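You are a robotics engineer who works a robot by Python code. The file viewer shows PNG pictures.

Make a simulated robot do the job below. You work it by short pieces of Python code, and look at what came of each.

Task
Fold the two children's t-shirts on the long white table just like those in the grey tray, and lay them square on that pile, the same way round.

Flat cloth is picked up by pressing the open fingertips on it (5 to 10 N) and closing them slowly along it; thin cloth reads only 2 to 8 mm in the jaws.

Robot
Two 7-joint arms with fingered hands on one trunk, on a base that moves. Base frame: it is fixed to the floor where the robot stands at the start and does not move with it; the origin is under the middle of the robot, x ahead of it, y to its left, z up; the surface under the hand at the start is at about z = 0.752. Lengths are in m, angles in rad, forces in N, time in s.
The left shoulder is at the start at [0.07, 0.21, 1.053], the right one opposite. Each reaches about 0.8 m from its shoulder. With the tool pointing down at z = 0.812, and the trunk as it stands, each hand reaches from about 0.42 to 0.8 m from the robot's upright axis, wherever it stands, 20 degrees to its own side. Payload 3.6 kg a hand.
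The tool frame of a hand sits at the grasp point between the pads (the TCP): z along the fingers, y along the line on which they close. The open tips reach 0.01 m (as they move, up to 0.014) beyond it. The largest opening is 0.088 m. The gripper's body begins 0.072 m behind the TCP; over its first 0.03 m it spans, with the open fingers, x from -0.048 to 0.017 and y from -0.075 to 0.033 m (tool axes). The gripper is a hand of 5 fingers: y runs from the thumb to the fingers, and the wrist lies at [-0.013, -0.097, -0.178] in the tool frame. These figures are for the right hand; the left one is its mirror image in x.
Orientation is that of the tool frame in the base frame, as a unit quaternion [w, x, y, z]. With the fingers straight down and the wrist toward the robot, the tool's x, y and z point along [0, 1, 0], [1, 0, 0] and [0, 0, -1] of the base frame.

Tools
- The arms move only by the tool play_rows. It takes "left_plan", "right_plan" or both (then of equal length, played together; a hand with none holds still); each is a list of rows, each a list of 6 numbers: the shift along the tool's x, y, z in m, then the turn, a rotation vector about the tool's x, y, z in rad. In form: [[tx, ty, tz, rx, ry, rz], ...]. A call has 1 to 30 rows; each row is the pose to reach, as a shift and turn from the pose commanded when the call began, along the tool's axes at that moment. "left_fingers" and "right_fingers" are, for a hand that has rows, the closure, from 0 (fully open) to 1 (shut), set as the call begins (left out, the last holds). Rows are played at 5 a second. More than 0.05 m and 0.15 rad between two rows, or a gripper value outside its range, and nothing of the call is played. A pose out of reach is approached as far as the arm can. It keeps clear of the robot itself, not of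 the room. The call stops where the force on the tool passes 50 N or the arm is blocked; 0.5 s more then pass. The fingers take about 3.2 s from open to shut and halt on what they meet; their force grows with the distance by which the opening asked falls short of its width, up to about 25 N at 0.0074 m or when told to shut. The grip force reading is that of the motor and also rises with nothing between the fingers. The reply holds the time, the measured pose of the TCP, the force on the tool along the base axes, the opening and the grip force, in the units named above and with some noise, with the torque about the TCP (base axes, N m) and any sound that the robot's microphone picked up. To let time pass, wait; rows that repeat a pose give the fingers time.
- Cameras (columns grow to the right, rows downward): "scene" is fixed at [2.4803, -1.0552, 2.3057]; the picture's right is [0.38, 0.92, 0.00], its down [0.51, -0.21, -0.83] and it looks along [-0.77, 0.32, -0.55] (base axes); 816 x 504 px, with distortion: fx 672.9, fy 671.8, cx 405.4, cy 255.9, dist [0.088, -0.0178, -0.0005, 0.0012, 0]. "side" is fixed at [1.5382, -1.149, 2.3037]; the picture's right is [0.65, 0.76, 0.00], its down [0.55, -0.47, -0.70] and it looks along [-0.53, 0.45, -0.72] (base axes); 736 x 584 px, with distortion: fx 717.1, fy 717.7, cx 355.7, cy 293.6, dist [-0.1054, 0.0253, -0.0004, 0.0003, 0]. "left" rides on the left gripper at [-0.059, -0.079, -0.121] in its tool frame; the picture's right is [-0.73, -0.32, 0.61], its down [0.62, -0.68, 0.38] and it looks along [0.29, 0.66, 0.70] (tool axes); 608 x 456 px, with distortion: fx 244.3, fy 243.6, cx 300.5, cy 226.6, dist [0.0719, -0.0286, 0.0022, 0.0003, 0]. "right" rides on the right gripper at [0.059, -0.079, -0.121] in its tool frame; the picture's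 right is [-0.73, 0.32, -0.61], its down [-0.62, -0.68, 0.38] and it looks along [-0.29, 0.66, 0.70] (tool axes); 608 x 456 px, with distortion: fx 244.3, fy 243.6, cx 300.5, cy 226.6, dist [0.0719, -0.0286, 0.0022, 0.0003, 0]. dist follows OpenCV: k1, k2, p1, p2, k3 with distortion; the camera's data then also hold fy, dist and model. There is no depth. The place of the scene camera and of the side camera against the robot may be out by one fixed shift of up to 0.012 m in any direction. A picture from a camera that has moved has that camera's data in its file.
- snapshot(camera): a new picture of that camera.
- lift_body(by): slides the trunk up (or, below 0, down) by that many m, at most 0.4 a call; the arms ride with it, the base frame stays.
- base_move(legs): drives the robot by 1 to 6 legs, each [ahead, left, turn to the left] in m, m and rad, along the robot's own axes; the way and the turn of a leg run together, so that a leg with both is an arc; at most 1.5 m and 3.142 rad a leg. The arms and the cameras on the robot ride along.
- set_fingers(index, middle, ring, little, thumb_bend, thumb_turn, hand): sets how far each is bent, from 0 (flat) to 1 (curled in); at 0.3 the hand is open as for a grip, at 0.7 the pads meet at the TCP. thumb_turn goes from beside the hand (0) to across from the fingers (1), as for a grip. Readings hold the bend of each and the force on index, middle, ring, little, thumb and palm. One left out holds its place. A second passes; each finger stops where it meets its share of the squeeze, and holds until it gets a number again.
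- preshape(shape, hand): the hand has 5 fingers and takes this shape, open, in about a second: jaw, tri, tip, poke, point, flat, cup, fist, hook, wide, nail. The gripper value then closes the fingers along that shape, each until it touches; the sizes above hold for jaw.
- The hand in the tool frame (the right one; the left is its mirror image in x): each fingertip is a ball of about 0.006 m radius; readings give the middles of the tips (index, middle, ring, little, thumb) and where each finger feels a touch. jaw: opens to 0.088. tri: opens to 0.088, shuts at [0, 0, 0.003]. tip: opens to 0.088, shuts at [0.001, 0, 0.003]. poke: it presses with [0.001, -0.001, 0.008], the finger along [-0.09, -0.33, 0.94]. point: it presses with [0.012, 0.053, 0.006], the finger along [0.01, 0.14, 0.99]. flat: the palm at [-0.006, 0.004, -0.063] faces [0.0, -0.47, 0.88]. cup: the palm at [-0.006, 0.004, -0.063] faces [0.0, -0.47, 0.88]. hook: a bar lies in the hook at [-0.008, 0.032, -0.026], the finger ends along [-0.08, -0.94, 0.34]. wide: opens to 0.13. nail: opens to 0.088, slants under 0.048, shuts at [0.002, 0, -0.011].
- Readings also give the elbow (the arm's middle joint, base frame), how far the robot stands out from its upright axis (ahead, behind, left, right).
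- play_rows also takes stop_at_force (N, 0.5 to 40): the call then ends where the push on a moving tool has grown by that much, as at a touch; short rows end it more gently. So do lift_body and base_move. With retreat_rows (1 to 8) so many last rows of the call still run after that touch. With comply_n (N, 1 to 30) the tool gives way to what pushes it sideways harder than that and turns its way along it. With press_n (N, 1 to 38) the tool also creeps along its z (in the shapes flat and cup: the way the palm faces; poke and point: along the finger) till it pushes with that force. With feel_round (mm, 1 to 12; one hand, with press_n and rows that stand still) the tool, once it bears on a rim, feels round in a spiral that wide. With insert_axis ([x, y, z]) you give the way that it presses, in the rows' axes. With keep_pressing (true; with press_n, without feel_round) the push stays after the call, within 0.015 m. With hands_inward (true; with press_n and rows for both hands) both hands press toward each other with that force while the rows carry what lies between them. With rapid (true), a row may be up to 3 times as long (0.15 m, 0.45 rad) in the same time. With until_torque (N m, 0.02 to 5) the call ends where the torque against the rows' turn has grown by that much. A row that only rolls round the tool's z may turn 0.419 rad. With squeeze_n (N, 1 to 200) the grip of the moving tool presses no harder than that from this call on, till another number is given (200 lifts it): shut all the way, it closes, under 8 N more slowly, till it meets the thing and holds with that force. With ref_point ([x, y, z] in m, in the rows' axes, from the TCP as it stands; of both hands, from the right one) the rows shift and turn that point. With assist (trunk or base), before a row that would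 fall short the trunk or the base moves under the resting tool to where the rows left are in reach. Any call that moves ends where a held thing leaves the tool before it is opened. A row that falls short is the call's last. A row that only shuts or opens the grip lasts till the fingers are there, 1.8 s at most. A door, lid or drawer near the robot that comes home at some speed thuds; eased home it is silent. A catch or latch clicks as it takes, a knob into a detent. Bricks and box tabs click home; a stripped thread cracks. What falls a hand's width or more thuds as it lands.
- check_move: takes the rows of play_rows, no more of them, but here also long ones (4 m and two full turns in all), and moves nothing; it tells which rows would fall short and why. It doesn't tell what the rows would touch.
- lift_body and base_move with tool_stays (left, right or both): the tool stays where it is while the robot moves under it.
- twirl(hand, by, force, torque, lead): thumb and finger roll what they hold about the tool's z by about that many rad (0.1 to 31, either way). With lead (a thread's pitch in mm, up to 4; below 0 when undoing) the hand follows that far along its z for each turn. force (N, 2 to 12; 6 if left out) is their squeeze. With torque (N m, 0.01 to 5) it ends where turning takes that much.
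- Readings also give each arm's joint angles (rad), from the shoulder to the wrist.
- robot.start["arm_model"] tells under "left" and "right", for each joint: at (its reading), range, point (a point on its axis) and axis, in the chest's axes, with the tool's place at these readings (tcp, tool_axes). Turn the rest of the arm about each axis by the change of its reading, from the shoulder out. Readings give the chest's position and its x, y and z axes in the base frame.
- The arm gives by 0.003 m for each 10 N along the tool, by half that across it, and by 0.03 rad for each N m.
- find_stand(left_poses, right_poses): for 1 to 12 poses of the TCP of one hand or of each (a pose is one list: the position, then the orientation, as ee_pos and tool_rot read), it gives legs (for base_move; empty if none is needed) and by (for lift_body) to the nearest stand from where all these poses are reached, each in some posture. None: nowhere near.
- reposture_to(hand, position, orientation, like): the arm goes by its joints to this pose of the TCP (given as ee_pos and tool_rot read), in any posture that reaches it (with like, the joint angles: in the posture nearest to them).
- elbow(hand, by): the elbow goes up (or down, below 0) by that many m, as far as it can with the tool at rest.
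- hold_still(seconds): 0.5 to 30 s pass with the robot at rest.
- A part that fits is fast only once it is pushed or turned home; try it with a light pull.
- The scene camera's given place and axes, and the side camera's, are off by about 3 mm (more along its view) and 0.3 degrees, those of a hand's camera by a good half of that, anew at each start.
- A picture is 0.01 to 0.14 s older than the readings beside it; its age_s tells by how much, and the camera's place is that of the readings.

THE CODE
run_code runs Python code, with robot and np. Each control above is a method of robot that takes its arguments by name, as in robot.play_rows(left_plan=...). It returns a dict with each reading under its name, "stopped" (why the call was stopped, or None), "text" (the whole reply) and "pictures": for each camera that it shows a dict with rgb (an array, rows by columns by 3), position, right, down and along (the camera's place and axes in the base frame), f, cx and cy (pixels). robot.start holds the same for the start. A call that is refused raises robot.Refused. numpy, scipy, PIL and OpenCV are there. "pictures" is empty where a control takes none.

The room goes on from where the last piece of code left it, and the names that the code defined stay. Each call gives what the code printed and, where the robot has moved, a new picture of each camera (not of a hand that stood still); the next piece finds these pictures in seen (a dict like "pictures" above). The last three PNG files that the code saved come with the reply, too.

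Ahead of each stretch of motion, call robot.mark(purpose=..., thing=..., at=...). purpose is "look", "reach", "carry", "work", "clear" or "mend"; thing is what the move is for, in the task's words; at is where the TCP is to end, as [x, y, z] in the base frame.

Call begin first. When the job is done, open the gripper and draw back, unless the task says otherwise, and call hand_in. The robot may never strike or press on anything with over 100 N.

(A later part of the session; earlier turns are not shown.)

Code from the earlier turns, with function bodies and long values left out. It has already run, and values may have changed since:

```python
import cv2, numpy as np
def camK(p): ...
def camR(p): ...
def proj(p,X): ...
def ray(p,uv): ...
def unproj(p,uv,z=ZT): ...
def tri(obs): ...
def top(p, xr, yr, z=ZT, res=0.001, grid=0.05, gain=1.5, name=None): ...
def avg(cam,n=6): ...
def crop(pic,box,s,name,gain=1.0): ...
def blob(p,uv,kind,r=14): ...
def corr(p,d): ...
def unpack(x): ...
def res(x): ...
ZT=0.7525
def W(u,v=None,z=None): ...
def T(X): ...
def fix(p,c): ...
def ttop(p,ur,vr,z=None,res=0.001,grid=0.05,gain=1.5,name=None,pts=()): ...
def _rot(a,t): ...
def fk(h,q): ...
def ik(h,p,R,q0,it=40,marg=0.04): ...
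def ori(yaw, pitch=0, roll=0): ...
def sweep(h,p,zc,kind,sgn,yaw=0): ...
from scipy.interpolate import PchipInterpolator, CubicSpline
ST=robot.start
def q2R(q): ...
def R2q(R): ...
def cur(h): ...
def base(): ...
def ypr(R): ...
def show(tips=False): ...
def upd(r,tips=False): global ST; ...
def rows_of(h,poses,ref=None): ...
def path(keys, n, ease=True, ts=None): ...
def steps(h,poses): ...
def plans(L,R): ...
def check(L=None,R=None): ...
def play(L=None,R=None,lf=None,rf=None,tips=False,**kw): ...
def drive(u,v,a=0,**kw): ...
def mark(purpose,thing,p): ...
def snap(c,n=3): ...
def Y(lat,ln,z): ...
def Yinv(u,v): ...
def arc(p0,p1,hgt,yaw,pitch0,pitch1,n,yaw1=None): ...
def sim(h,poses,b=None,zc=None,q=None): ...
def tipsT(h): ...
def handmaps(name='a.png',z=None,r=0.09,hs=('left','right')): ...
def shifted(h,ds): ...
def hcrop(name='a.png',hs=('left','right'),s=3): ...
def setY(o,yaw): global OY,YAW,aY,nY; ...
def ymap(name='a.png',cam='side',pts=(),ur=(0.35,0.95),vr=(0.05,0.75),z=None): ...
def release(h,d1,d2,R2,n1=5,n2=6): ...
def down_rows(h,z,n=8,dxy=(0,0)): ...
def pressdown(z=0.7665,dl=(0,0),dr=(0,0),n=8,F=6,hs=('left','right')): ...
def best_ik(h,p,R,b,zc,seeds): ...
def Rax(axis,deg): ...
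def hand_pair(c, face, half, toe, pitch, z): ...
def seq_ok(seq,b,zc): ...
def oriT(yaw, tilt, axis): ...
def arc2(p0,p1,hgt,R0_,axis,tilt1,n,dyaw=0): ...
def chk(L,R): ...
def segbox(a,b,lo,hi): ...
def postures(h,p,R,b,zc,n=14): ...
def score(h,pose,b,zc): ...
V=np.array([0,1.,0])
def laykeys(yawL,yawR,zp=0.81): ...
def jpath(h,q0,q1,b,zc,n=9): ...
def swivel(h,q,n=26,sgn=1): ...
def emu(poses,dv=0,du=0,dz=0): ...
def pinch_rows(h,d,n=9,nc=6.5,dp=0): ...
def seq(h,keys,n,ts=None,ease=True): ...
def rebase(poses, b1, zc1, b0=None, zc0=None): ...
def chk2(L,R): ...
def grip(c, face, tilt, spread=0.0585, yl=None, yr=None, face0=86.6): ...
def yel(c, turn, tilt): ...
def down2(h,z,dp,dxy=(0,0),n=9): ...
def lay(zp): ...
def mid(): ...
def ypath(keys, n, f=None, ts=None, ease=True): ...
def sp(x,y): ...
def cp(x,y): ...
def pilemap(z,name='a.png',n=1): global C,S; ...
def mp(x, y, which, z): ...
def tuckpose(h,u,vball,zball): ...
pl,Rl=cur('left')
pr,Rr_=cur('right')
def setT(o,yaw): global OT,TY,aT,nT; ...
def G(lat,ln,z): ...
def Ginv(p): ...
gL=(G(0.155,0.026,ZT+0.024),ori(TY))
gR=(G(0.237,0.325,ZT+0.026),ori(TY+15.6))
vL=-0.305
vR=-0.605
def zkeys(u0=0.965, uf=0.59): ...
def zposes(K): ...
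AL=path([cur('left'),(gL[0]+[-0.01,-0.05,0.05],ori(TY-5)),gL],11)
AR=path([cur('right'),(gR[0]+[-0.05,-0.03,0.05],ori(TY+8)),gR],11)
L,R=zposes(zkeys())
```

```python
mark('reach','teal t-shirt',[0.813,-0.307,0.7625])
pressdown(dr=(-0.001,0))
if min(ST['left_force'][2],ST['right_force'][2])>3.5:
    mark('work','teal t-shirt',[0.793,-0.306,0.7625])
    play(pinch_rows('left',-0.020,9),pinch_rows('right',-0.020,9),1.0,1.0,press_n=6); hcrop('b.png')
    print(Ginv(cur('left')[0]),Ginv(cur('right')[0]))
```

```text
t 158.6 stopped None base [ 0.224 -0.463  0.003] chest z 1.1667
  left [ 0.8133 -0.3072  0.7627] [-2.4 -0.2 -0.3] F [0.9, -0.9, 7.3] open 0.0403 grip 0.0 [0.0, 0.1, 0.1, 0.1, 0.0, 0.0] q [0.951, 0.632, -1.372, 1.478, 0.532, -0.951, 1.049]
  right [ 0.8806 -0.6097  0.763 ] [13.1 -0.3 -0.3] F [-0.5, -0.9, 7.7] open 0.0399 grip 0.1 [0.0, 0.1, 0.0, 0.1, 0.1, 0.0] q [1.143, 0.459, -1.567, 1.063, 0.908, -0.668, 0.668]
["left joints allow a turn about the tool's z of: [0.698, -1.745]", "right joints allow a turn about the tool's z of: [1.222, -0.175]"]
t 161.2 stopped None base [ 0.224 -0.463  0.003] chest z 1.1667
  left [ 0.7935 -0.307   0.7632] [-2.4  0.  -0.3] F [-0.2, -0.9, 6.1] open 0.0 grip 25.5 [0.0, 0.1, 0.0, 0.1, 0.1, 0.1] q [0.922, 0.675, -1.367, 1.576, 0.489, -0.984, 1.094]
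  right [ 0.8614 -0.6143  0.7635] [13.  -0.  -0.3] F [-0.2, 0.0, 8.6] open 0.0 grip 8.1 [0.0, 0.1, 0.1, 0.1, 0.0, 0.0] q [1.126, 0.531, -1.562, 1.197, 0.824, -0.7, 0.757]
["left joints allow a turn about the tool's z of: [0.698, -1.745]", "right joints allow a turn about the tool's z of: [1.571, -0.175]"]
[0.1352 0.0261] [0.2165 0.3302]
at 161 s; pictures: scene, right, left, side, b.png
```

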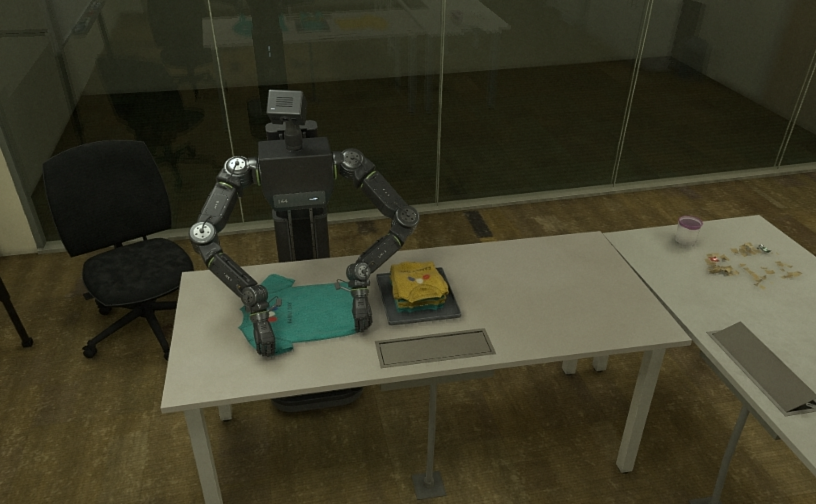

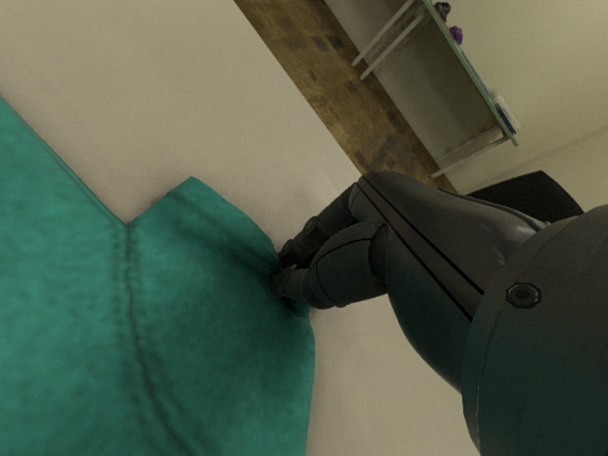

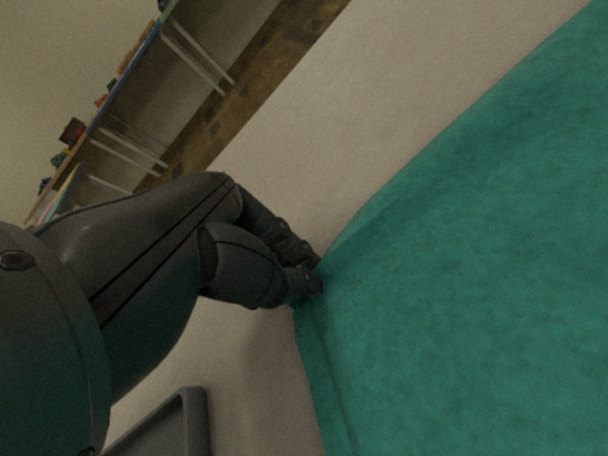

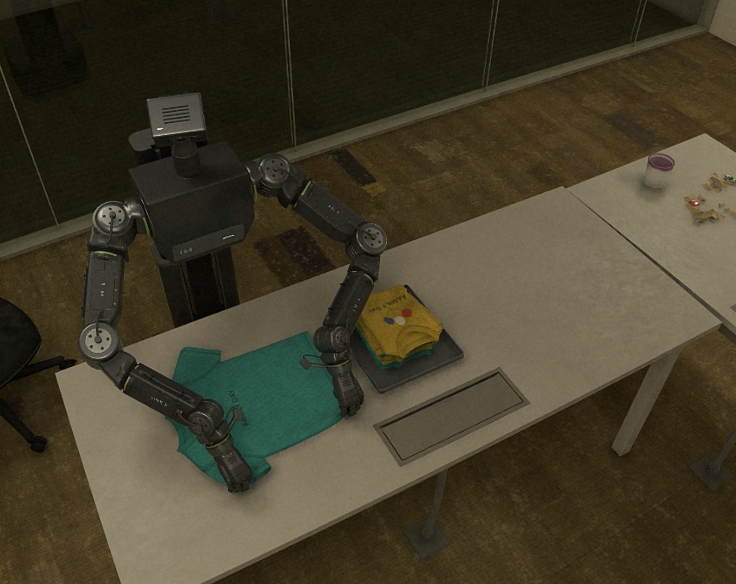

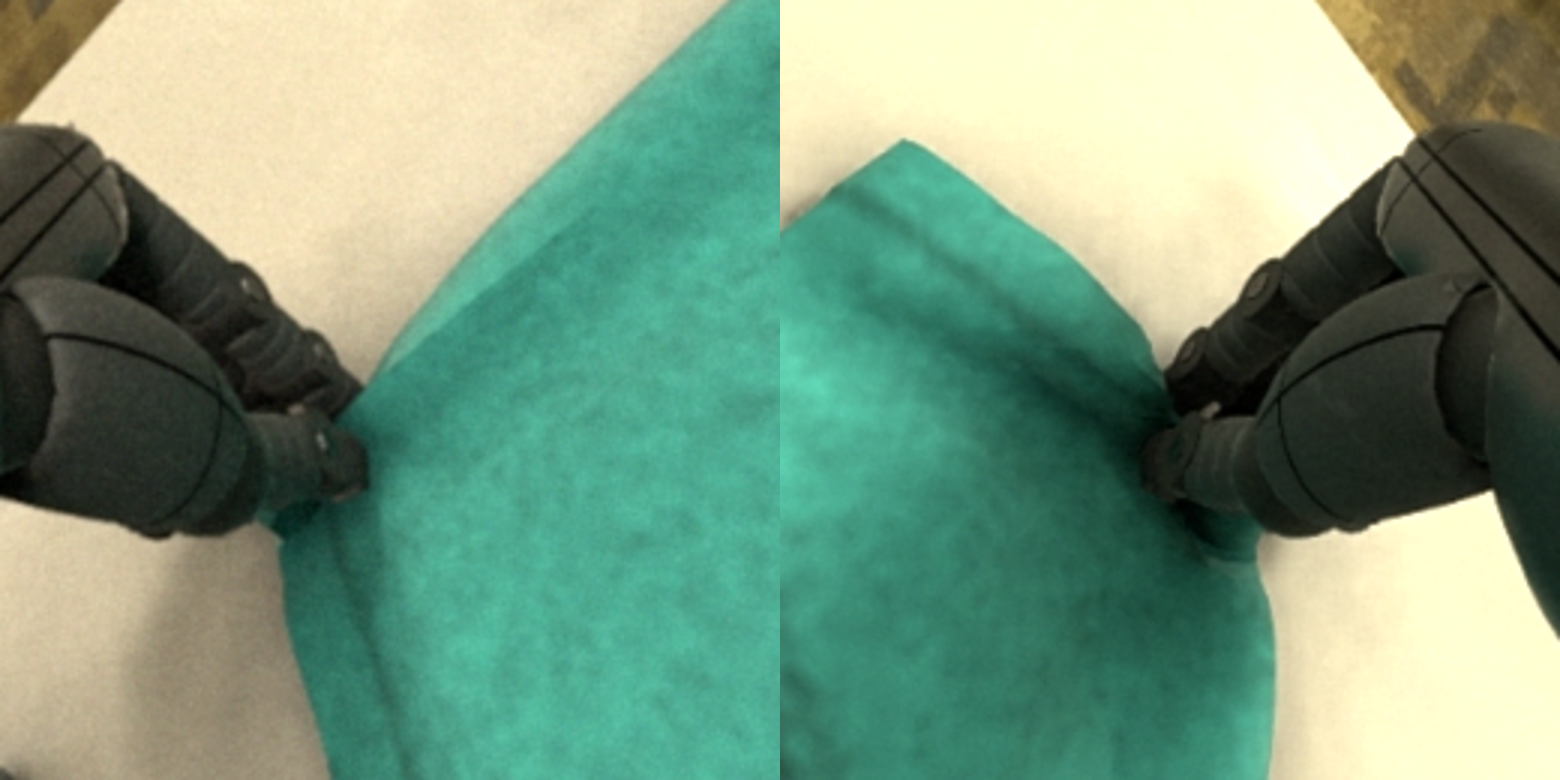

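```python
vL=-0.305; vR=-0.609
def zpath(K,n,ease=True,ts=None):
    K=np.array(K,float)
    if ts is None:
        d=np.linalg.norm(np.diff(K[:,2:4],axis=0),axis=1)+0.1*np.radians(np.abs(np.diff(K[:,4]))); ts=np.r_[0,np.cumsum(d)]/d.sum()
    s=np.arange(1,n+1)/n
    if ease: s=np.clip(s-0.6*np.sin(2*np.pi*s)/(2*np.pi),0,1)
    X=PchipInterpolator(ts,K)(s)
    return [(np.array([k[0],vL,k[1]]),Rax(V,-k[4])@ori(0)) for k in X],[(np.array([k[2],vR,k[3]]),Rax(V,-k[4])@ori(yZ)) for k in X]
yZ=13
def zcur(pitch): return (cur('left')[0][0],cur('left')[0][2],cur('right')[0][0],cur('right')[0][2],pitch)
K=[zcur(0),(0.795,ZT+0.06,0.825,ZT+0.13,5),(0.83,ZT+0.24,0.835,ZT+0.321,20),(0.885,ZT+0.395,0.885,ZT+0.476,35),(0.965,ZT+0.425,0.965,ZT+0.506,42)]
L,R=zpath(K,22); print(steps('left',L),steps('right',R))
L2,R2=zposes(zkeys()[5:])
if chk(L+L2,R+R2):
    mark('work','teal t-shirt',R[-1][0]); play(L,R)
    S=snap('side',1); C=snap('scene',1)
    crop(S,(150,280,430,560),3.5,'a.png',1.8); crop(C,(200,190,400,380),5,'b.png',1.8)
```

```text
(np.float64(0.04387591951792696), 0.0615164292339477) (np.float64(0.04228506222987817), 0.061516429233947706)
every row is in reach
t 166.3 stopped None base [ 0.224 -0.463  0.003] chest z 1.1659
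  left [ 0.9655 -0.3069  1.175 ] [-0.6 41.9  0.8] F [1.1, 0.7, -1.9] open 0.0 grip 25.3 [0.0, 0.0, 0.1, 0.0, 0.0, 0.0] q [1.45, 0.565, -1.124, 1.454, 0.36, -0.991, 0.965]
  right [ 0.9659 -0.6111  1.2547] [ 17.2  40.4 -11.1] F [-0.9, -0.6, 0.4] open 0.0 grip 25.0 [0.0, 0.0, 0.0, 0.1, 0.1, 0.0] q [1.726, 0.562, -1.283, 1.312, 0.738, -0.86, 0.654]
["left joints allow a turn about the tool's z of: [1.745, -0.698]", "right joints allow a turn about the tool's z of: [0.873, -1.222]"]
at 168 s; pictures: scene, right, left, side, a.png, b.png
```

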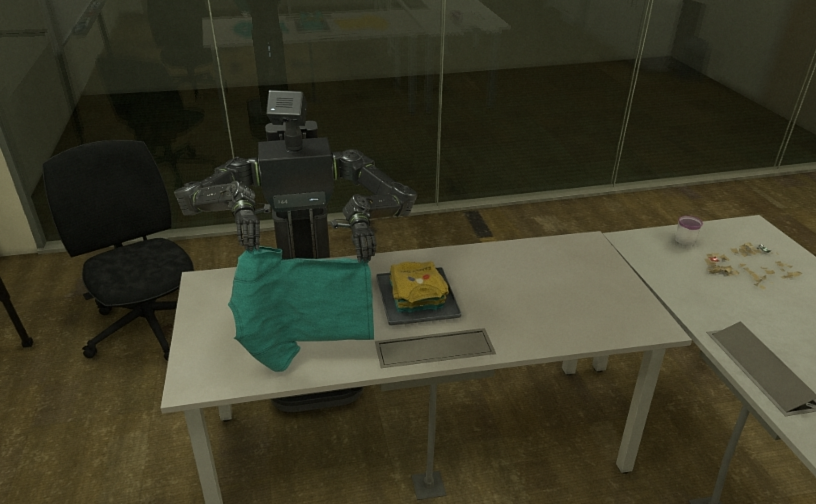

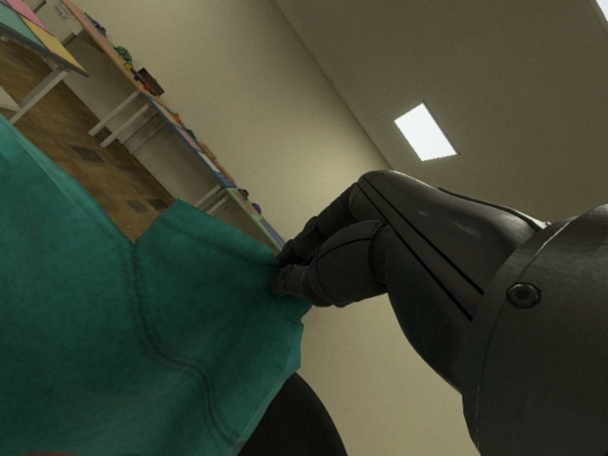

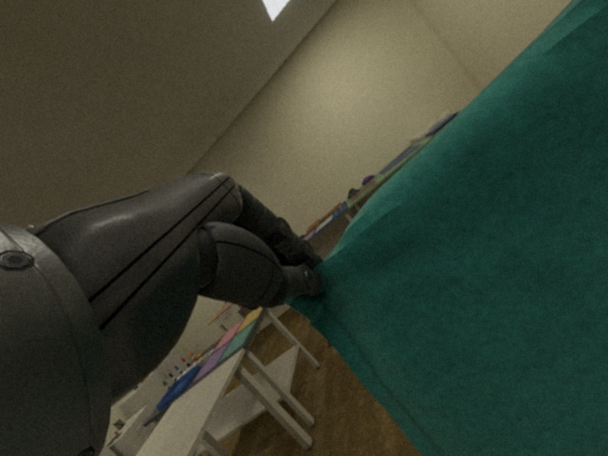

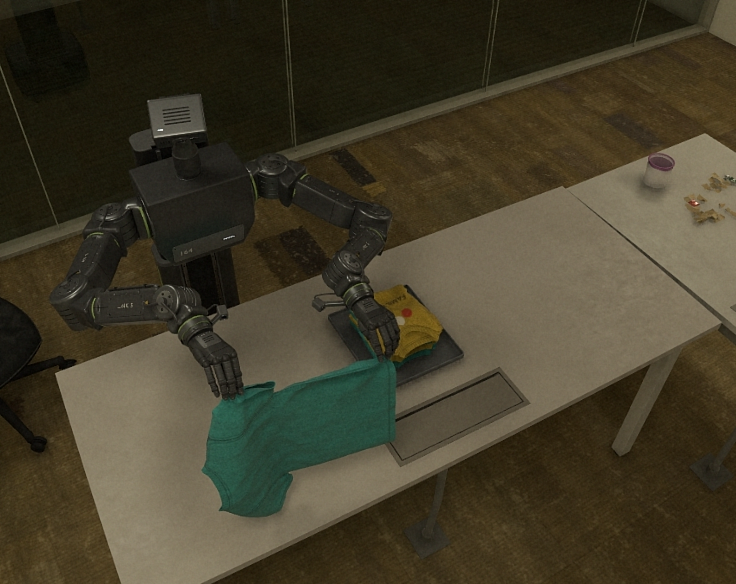

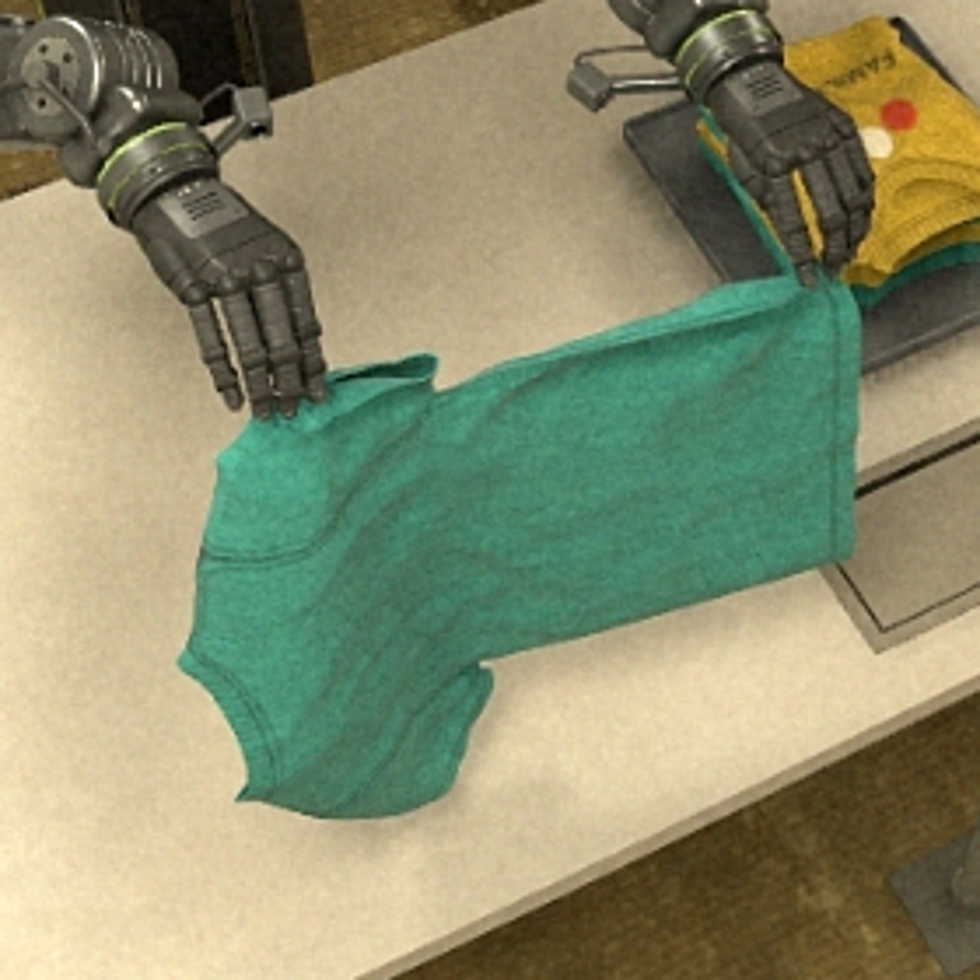

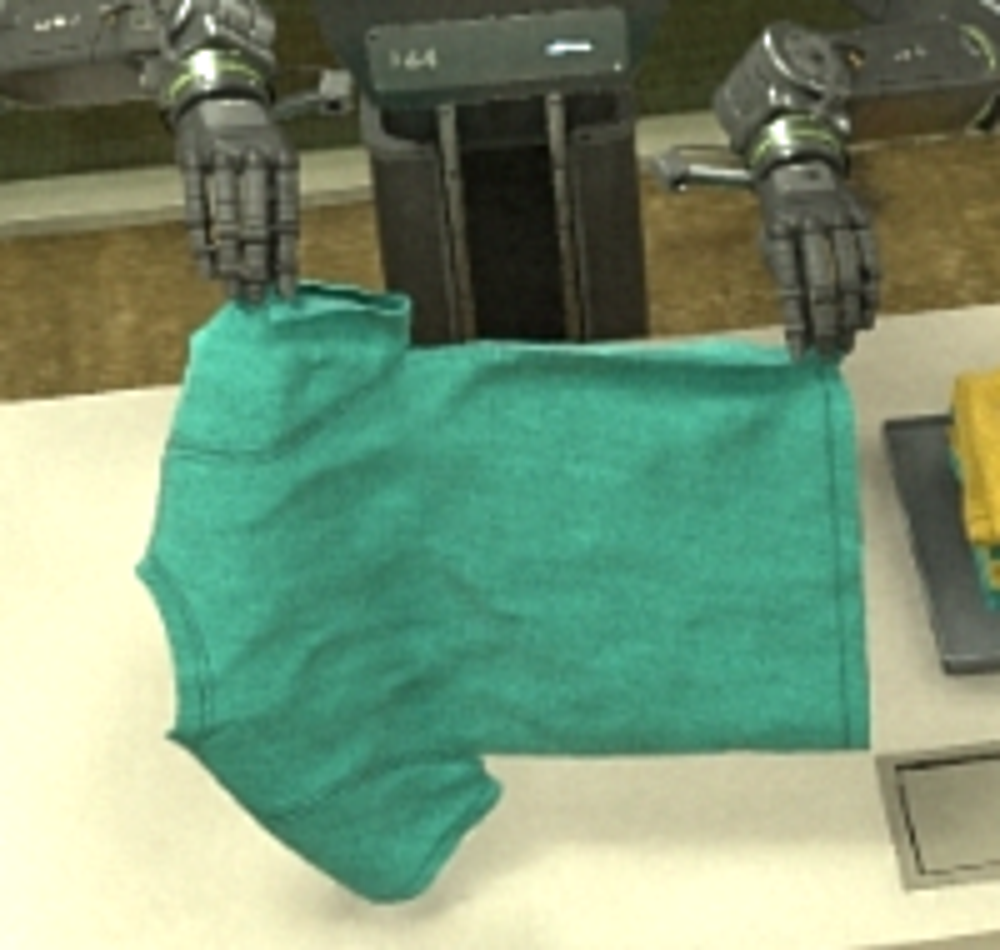

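```python
def sp(x,y): return (150+x/3.5,280+y/3.5)
def cp(x,y): return (200+x/5,190+y/5)
for nm,a,b_ in[('tip',sp(440,800),cp(400,900)),('cuff lower',sp(491,678),cp(499,790)),('armpit',sp(478,660),cp(480,755)),('hem low',sp(853,557),cp(868,746)),('col low',sp(237,798),cp(167,738)),('col up',sp(179,662),cp(138,570)),('armpit up',sp(436,392),cp(410,348))]:
    X,e=tri([(S,a),(C,b_)]); print(nm,np.round(T(X),3),e)
```

```text
tip [ 0.97  -0.581  0.778] [array([-1.4,  1.5]), array([ 1.2, -0.7])]
cuff lower [ 0.923 -0.515  0.817] [array([-0.,  0.]), array([0., 0.])]
armpit [ 0.927 -0.524  0.853] [array([-0.2,  0.3]), array([ 0.2, -0.1])]
hem low [ 0.985 -0.276  0.871] [array([-0.4,  0.6]), array([ 0.4, -0.3])]
col low [ 1.006 -0.707  0.963] [array([-0.2,  0.2]), array([ 0.1, -0.1])]
col up [ 0.968 -0.712  1.063] [array([-0.2,  0.2]), array([ 0.1, -0.1])]
armpit up [ 0.961 -0.539  1.198] [array([-0.3,  0.3]), array([ 0.2, -0.2])]
at 168 s; pictures: none, as the robot has not moved
```

```python
dz=0.081
K=[zcur(42)]+[(u,ZT+z-dz,u-du,ZT+z,p) for u,z,p,du in((0.98,0.482,42,0),(0.925,0.445,38,0),(0.845,0.387,28,0),(0.745,0.30,12,0),(0.64,0.195,-6,0),(0.572,0.128,-17,0.012))]
L,R=zpath(K,24); print(steps('left',L),steps('right',R))
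def tmap(name='a.png',z=None,n=1,ur=(0.45,1.02),pts=()):
    global S
    S=snap('side',n); return ttop(S,ur,(-0.82,-0.2),res=0.0006,name=name,z=z,pts=pts)
L2,R2=zposes(zkeys(uf=0.58)[9:])
if chk(L+L2,R+R2):
    mark('work','teal t-shirt',R[-1][0]); play(L,R); tmap()
    crop(S,(150,300,400,540),4,'b.png',1.8)
```

```text
(np.float64(0.03708669048356539), 0.08021579864423509) (np.float64(0.03706943642120628), 0.0802157986442351)
every row is in reach
t 173.6 stopped None base [ 0.224 -0.463  0.003] chest z 1.1667
  left [ 0.5727 -0.3076  0.7986] [  0.1 -16.9  -0.5] F [0.2, -0.1, 1.1] open 0.0 grip 24.4 [0.0, 0.0, 0.1, 0.0, 0.1, 0.0] q [1.208, 0.951, -1.857, 2.314, 0.639, -1.285, 1.578]
  right [ 0.5615 -0.6083  0.8792] [ 13.5 -16.4   3.8] F [-0.6, -0.4, 0.3] open 0.0 grip 25.0 [0.0, 0.0, 0.1, 0.1, 0.0, 0.0] q [1.354, 1.047, -1.738, 2.48, 0.885, -1.281, 1.33]
["left joints allow a turn about the tool's z of: [3.84, -1.745]", "right joints allow a turn about the tool's z of: [2.094, -2.967]"]
at 174 s; pictures: scene, right, left, side, a.png, b.png
```

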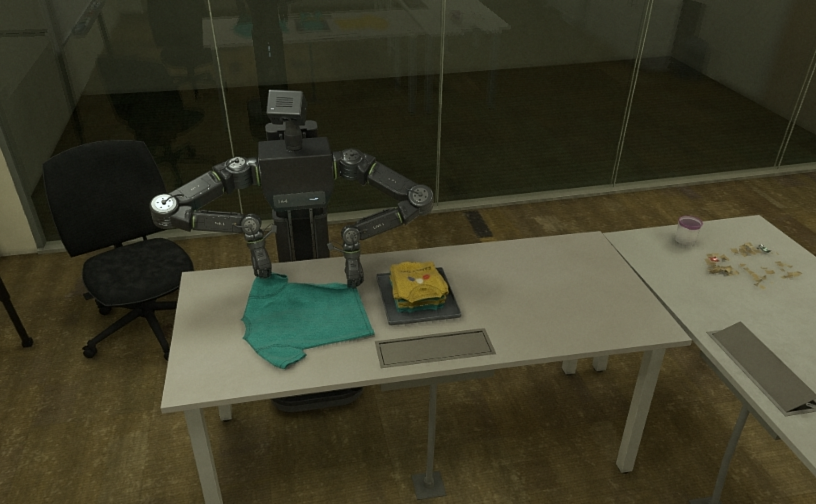

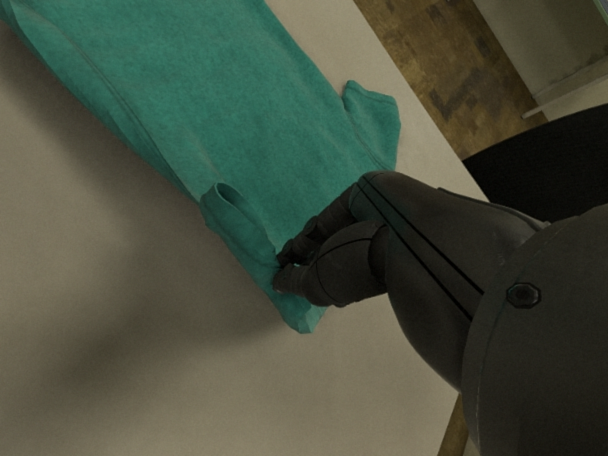

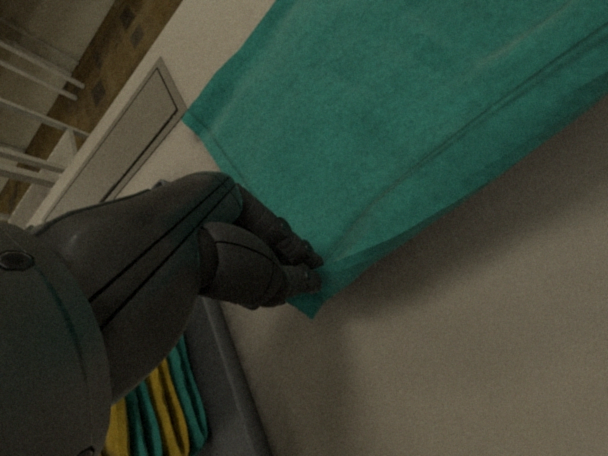

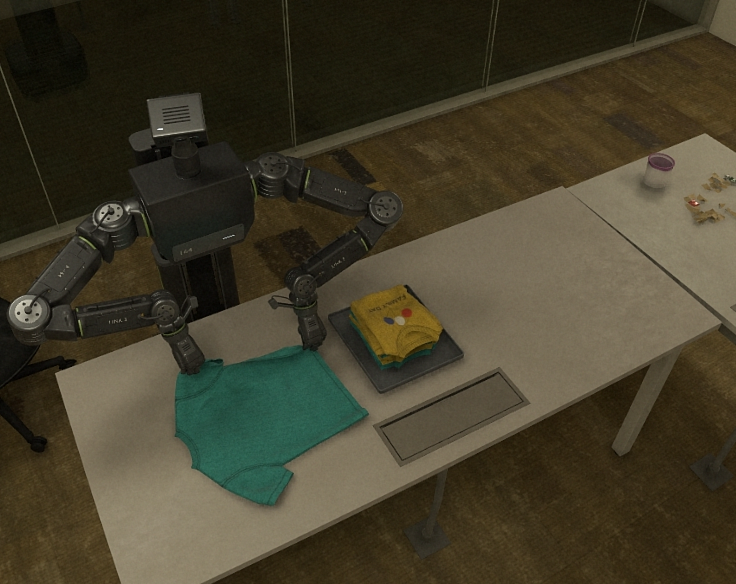

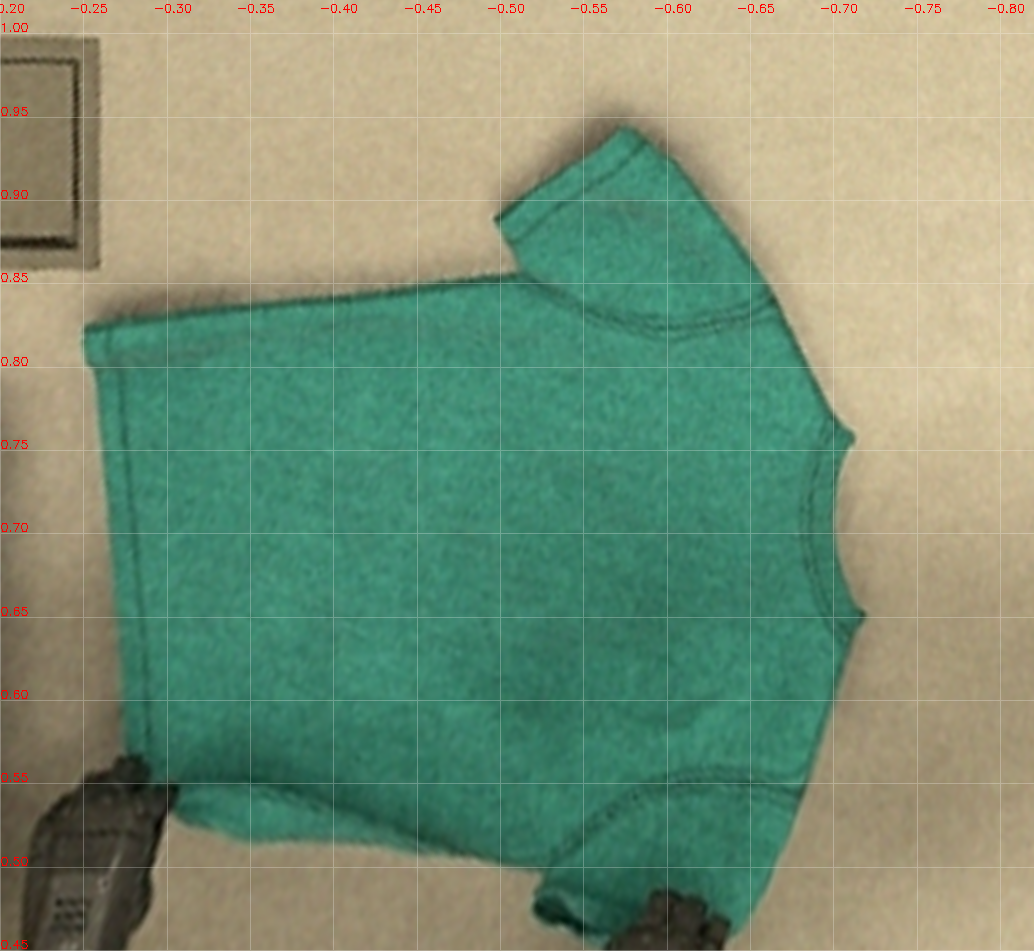

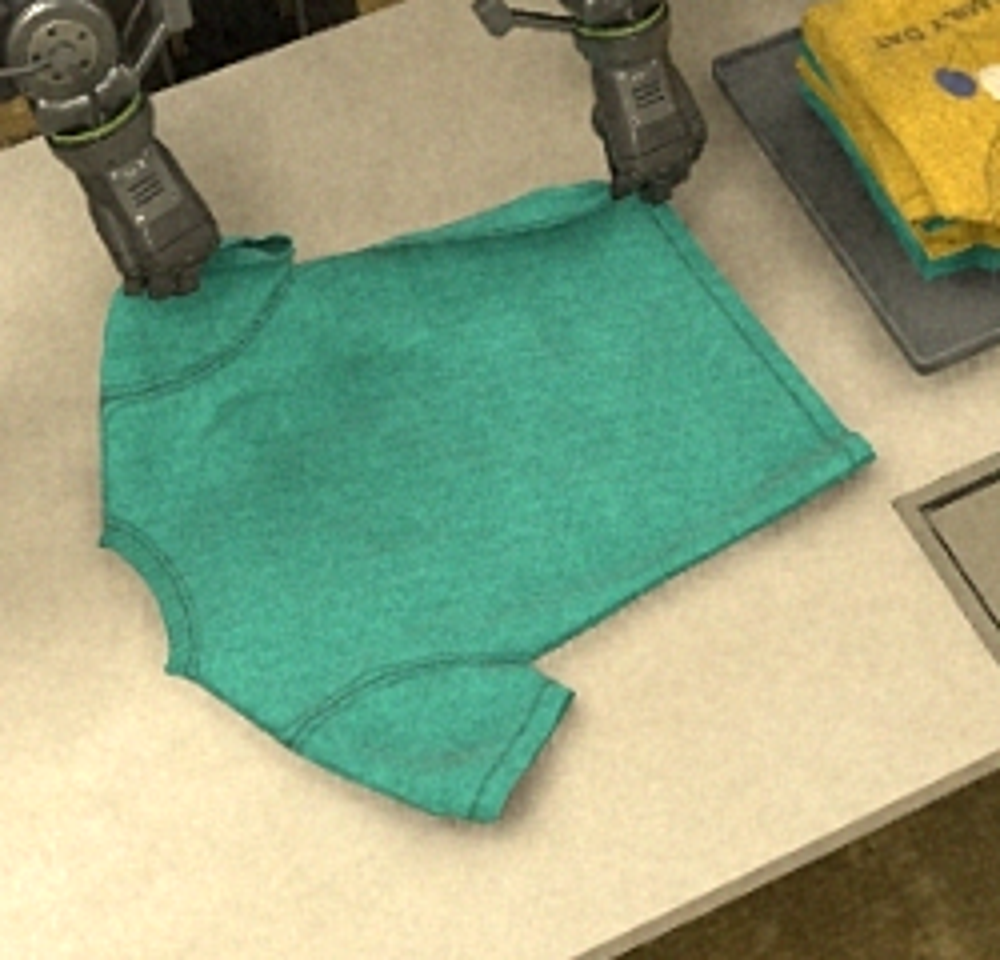

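```python
setT((0.664,-0.266),5.0)
def oT(dy,pitch): return Rax(-aT,-pitch)@ori(TY+dy)
L=path([cur('left'),(G(-0.085,0.028,ZT+0.047),oT(-2,-18)),(G(-0.063,0.027,ZT+0.040),oT(0,-18)),(G(-0.050,0.026,ZT+0.029),oT(0,-18)),(G(-0.045,0.026,ZT+0.02),oT(0,-18))],12,ts=[0,0.28,0.56,0.8,1])
R=path([cur('right'),(G(-0.085,0.331,ZT+0.122),oT(11,-18)),(G(-0.03,0.33,ZT+0.10),oT(13,-18)),(G(0.01,0.33,ZT+0.06),oT(15,-18)),(G(0.026,0.33,ZT+0.022),oT(15.6,-18))],12,ts=[0,0.28,0.56,0.8,1])
print(L[-1][1][:,2],steps('left',L),steps('right',R))
tp=[G(s*w,l,0)[:2] for s in(-1,1) for w,l in((0.085,0),(0.086,0.1),(0.087,0.2),(0.088,0.3),(0.089,0.43))]
if chk(L,R):
    mark('work','teal t-shirt',R[-1][0]); play(L,R); tmap(z=ZT+0.005,pts=tp)
    crop(S,(150,300,400,540),4,'b.png',1.8)
```

```text
[-0.30784109 -0.02693261 -0.95105652] (np.float64(0.012874395166538884), 0.018531945886453773) (np.float64(0.031186762906939686), 0.02046057977322586)
every row is in reach
t 176.5 stopped None base [ 0.224 -0.463  0.003] chest z 1.1675
  left [ 0.6214 -0.2953  0.7726] [  4.9 -18.1   0.2] F [0.0, 0.0, 0.7] open 0.0 grip 25.3 [0.0, 0.0, 0.0, 0.1, 0.0, 0.1] q [1.21, 0.894, -1.847, 2.094, 0.716, -1.194, 1.534]
  right [ 0.7184 -0.5924  0.7745] [ 21.5 -17.4   5.1] F [-0.4, -0.1, 0.8] open 0.0 grip 24.7 [0.0, 0.1, 0.0, 0.0, 0.1, 0.0] q [1.257, 0.709, -1.766, 1.674, 1.075, -0.899, 0.812]
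["left joints allow a turn about the tool's z of: [0.873, -1.92]", "right joints allow a turn about the tool's z of: [1.745, -1.571]"]
at 177 s; pictures: scene, right, left, side, a.png, b.png
```

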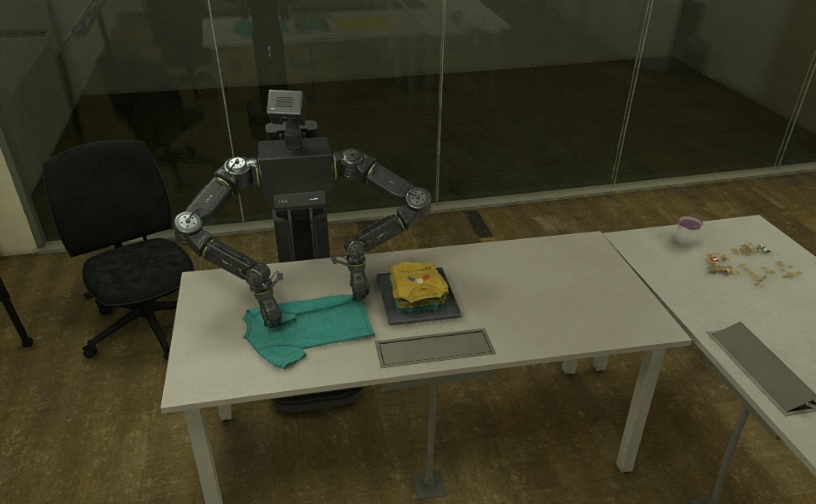

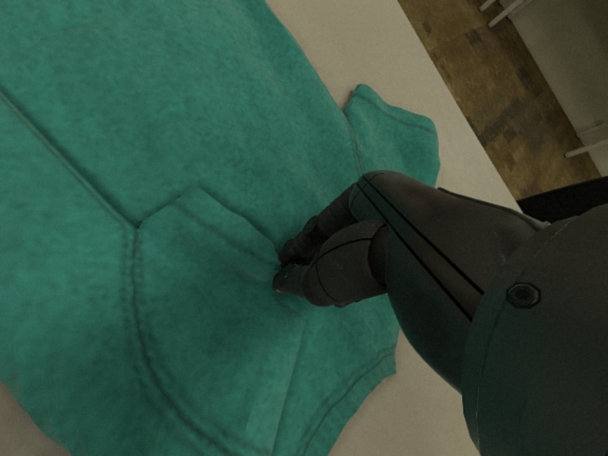

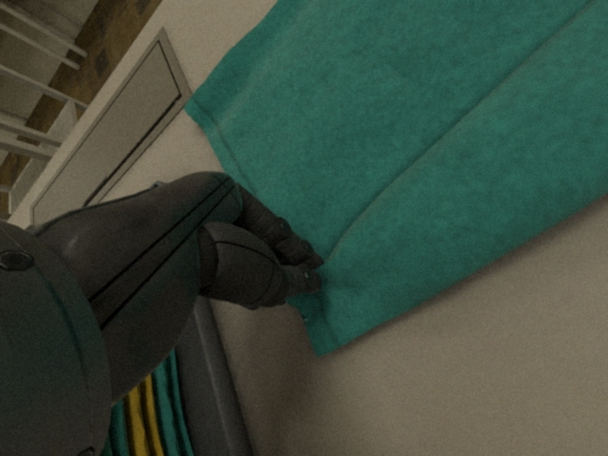

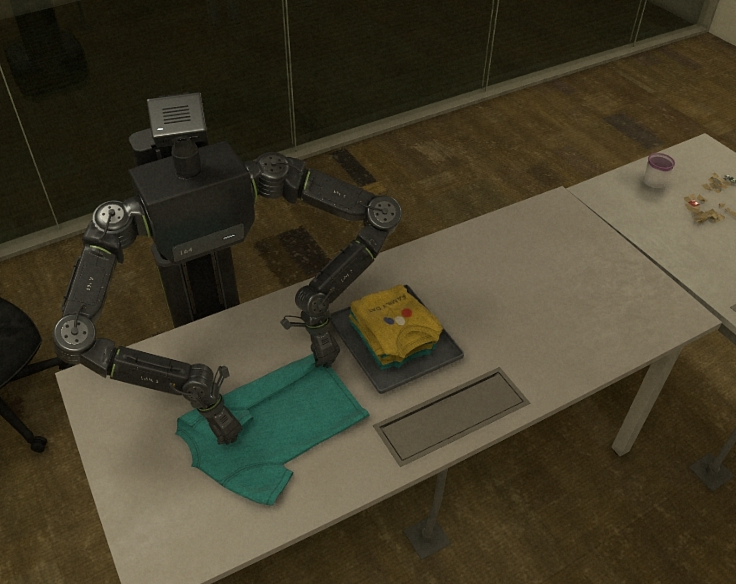

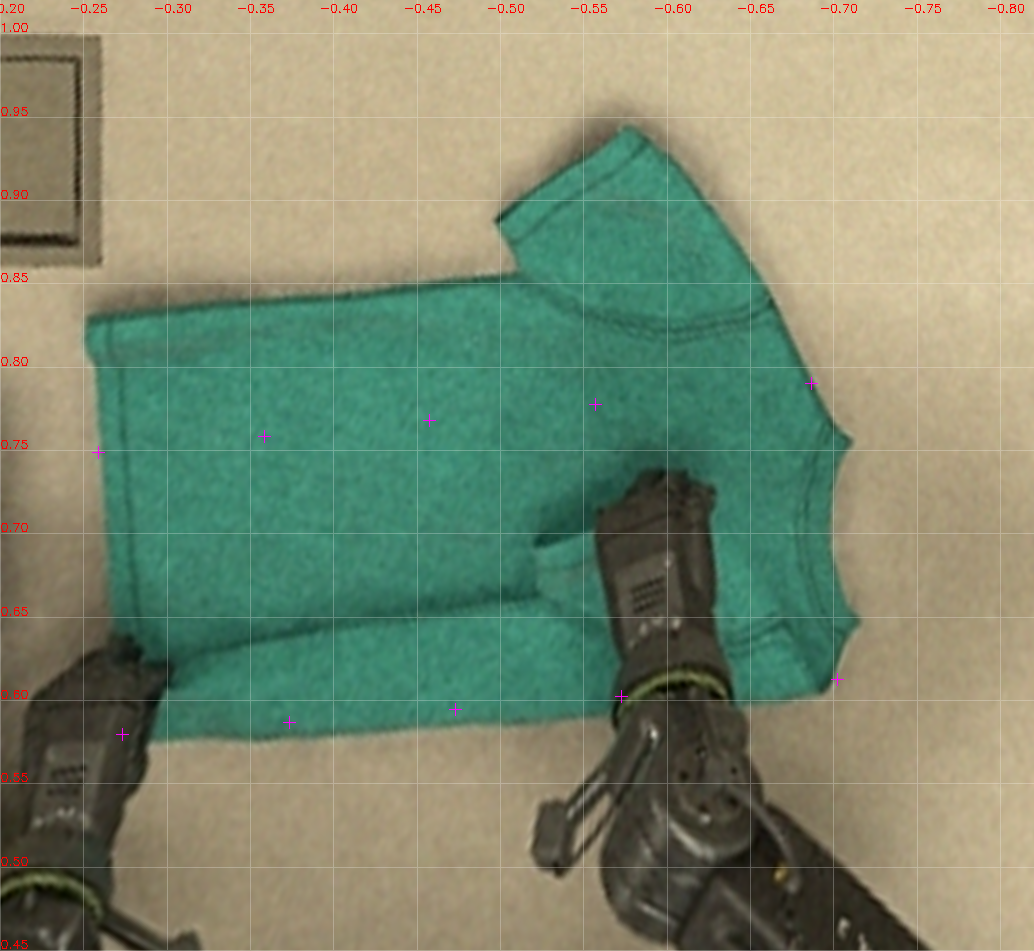

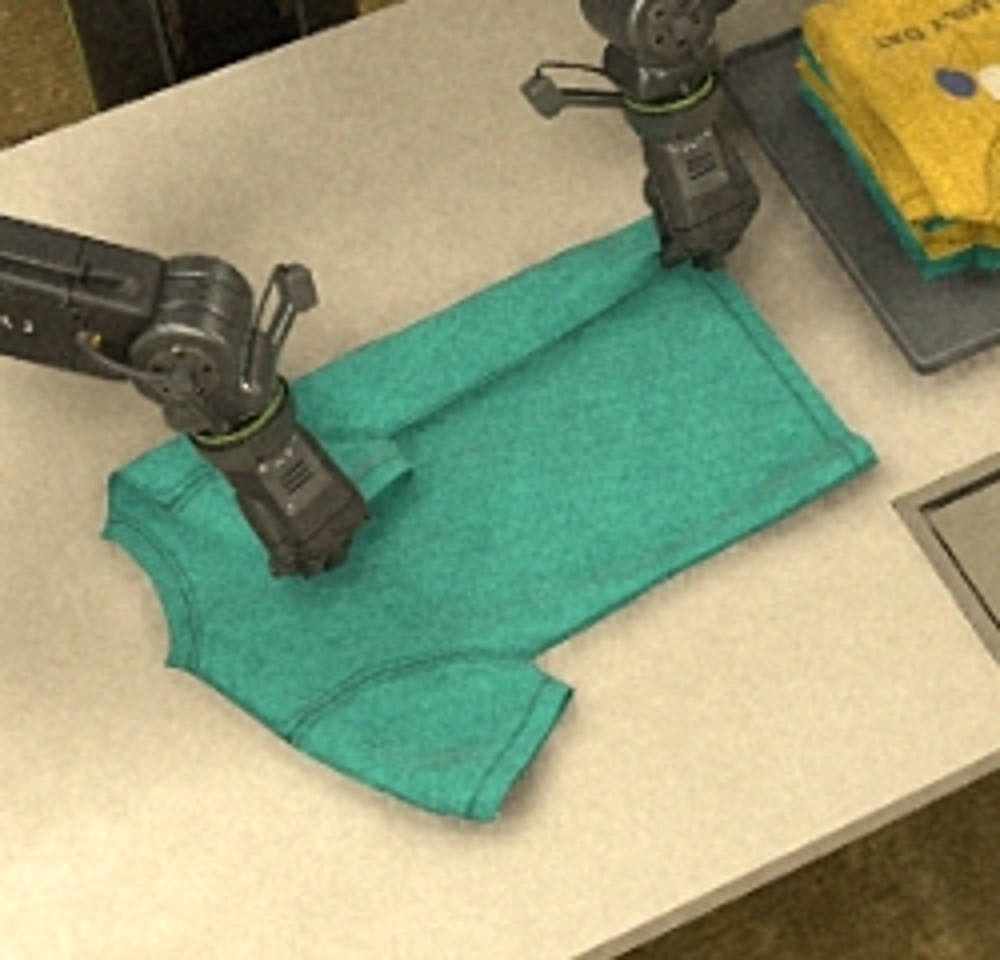

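```python
pl,Rl=cur('left'); pr,Rr_=cur('right')
L=path([(pl,Rl),(pl+nT*0.012-[0,0,0.001],Rl)],3); R=path([(pr,Rr_),(pr+nT*0.016-[0,0,0.002],Rr_)],3)
mark('work','teal t-shirt',R[-1][0]); play(L,R)
pl,Rl=cur('left'); pr,Rr_=cur('right')
L=path([(pl,Rl),(pl+nT*0.004+[0,0,0.005],Rl),(pl+nT*0.012+[0,0,0.014],Rl),(pl+nT*0.04+[0,0,0.05],oT(0,-8)),(G(0.12,0.026,ZT+0.075),oT(0,0))],12,ts=[0,0.22,0.42,0.68,1],ease=False)
R=path([(pr,Rr_),(pr+nT*0.004+[0,0,0.005],Rr_),(pr+nT*0.012+[0,0,0.014],Rr_),(pr+nT*0.04+[0,0,0.05],oT(15.6,-8)),(G(0.20,0.322,ZT+0.075),oT(15.6,0))],12,ts=[0,0.22,0.42,0.68,1],ease=False)
print(steps('left',L),steps('right',R))
if chk(L,R):
    mark('clear','teal t-shirt',R[-1][0]); play(L,R,0.54,0.54); tmap(z=ZT+0.005,pts=tp,n=2)
    crop(S,(150,300,400,540),4,'b.png',1.8); handmaps('c.png')
```

```text
t 177.6 stopped None base [ 0.224 -0.463  0.003] chest z 1.1675
  left [ 0.6329 -0.2942  0.7718] [  4.9 -18.1   0.2] F [-0.3, 0.1, 0.7] open 0.0 grip 25.5 [0.0, 0.0, 0.0, 0.0, 0.0, 0.0] q [1.215, 0.883, -1.836, 2.054, 0.74, -1.178, 1.504]
  right [ 0.7342 -0.5909  0.7727] [ 21.5 -17.5   5.1] F [-0.8, -0.2, 0.5] open 0.0 grip 25.5 [0.0, 0.0, 0.0, 0.1, 0.0, 0.0] q [1.257, 0.674, -1.756, 1.597, 1.117, -0.888, 0.756]
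["left joints allow a turn about the tool's z of: [0.873, -1.745]", "right joints allow a turn about the tool's z of: [1.745, -1.396]"]
(np.float64(0.038827608755460576), 0.05655184487220119) (np.float64(0.040857096151240335), 0.05698315631990433)
every row is in reach
t 180.8 stopped None base [ 0.224 -0.463  0.003] chest z 1.168
  left [ 0.7864 -0.2814  0.8278] [4.8 0.2 0.1] F [0.2, 0.0, 0.1] open 0.0405 grip 0.0 [0.0, 0.1, 0.0, 0.0, 0.1, 0.1] q [1.325, 0.789, -1.761, 1.766, 0.635, -1.049, 1.41]
  right [ 0.8917 -0.5696  0.8274] [20.3  0.1 -0.1] F [-0.7, -0.5, 0.2] open 0.0407 grip 0.0 [0.1, 0.0, 0.0, 0.1, 0.0, 0.0] q [1.314, 0.435, -1.663, 1.124, 1.098, -0.702, 0.559]
["left joints allow a turn about the tool's z of: [0.698, -1.745]", "right joints allow a turn about the tool's z of: [1.396, -0.873]"]
at 181 s; pictures: scene, right, left, side, a.png, b.png, c.png
```

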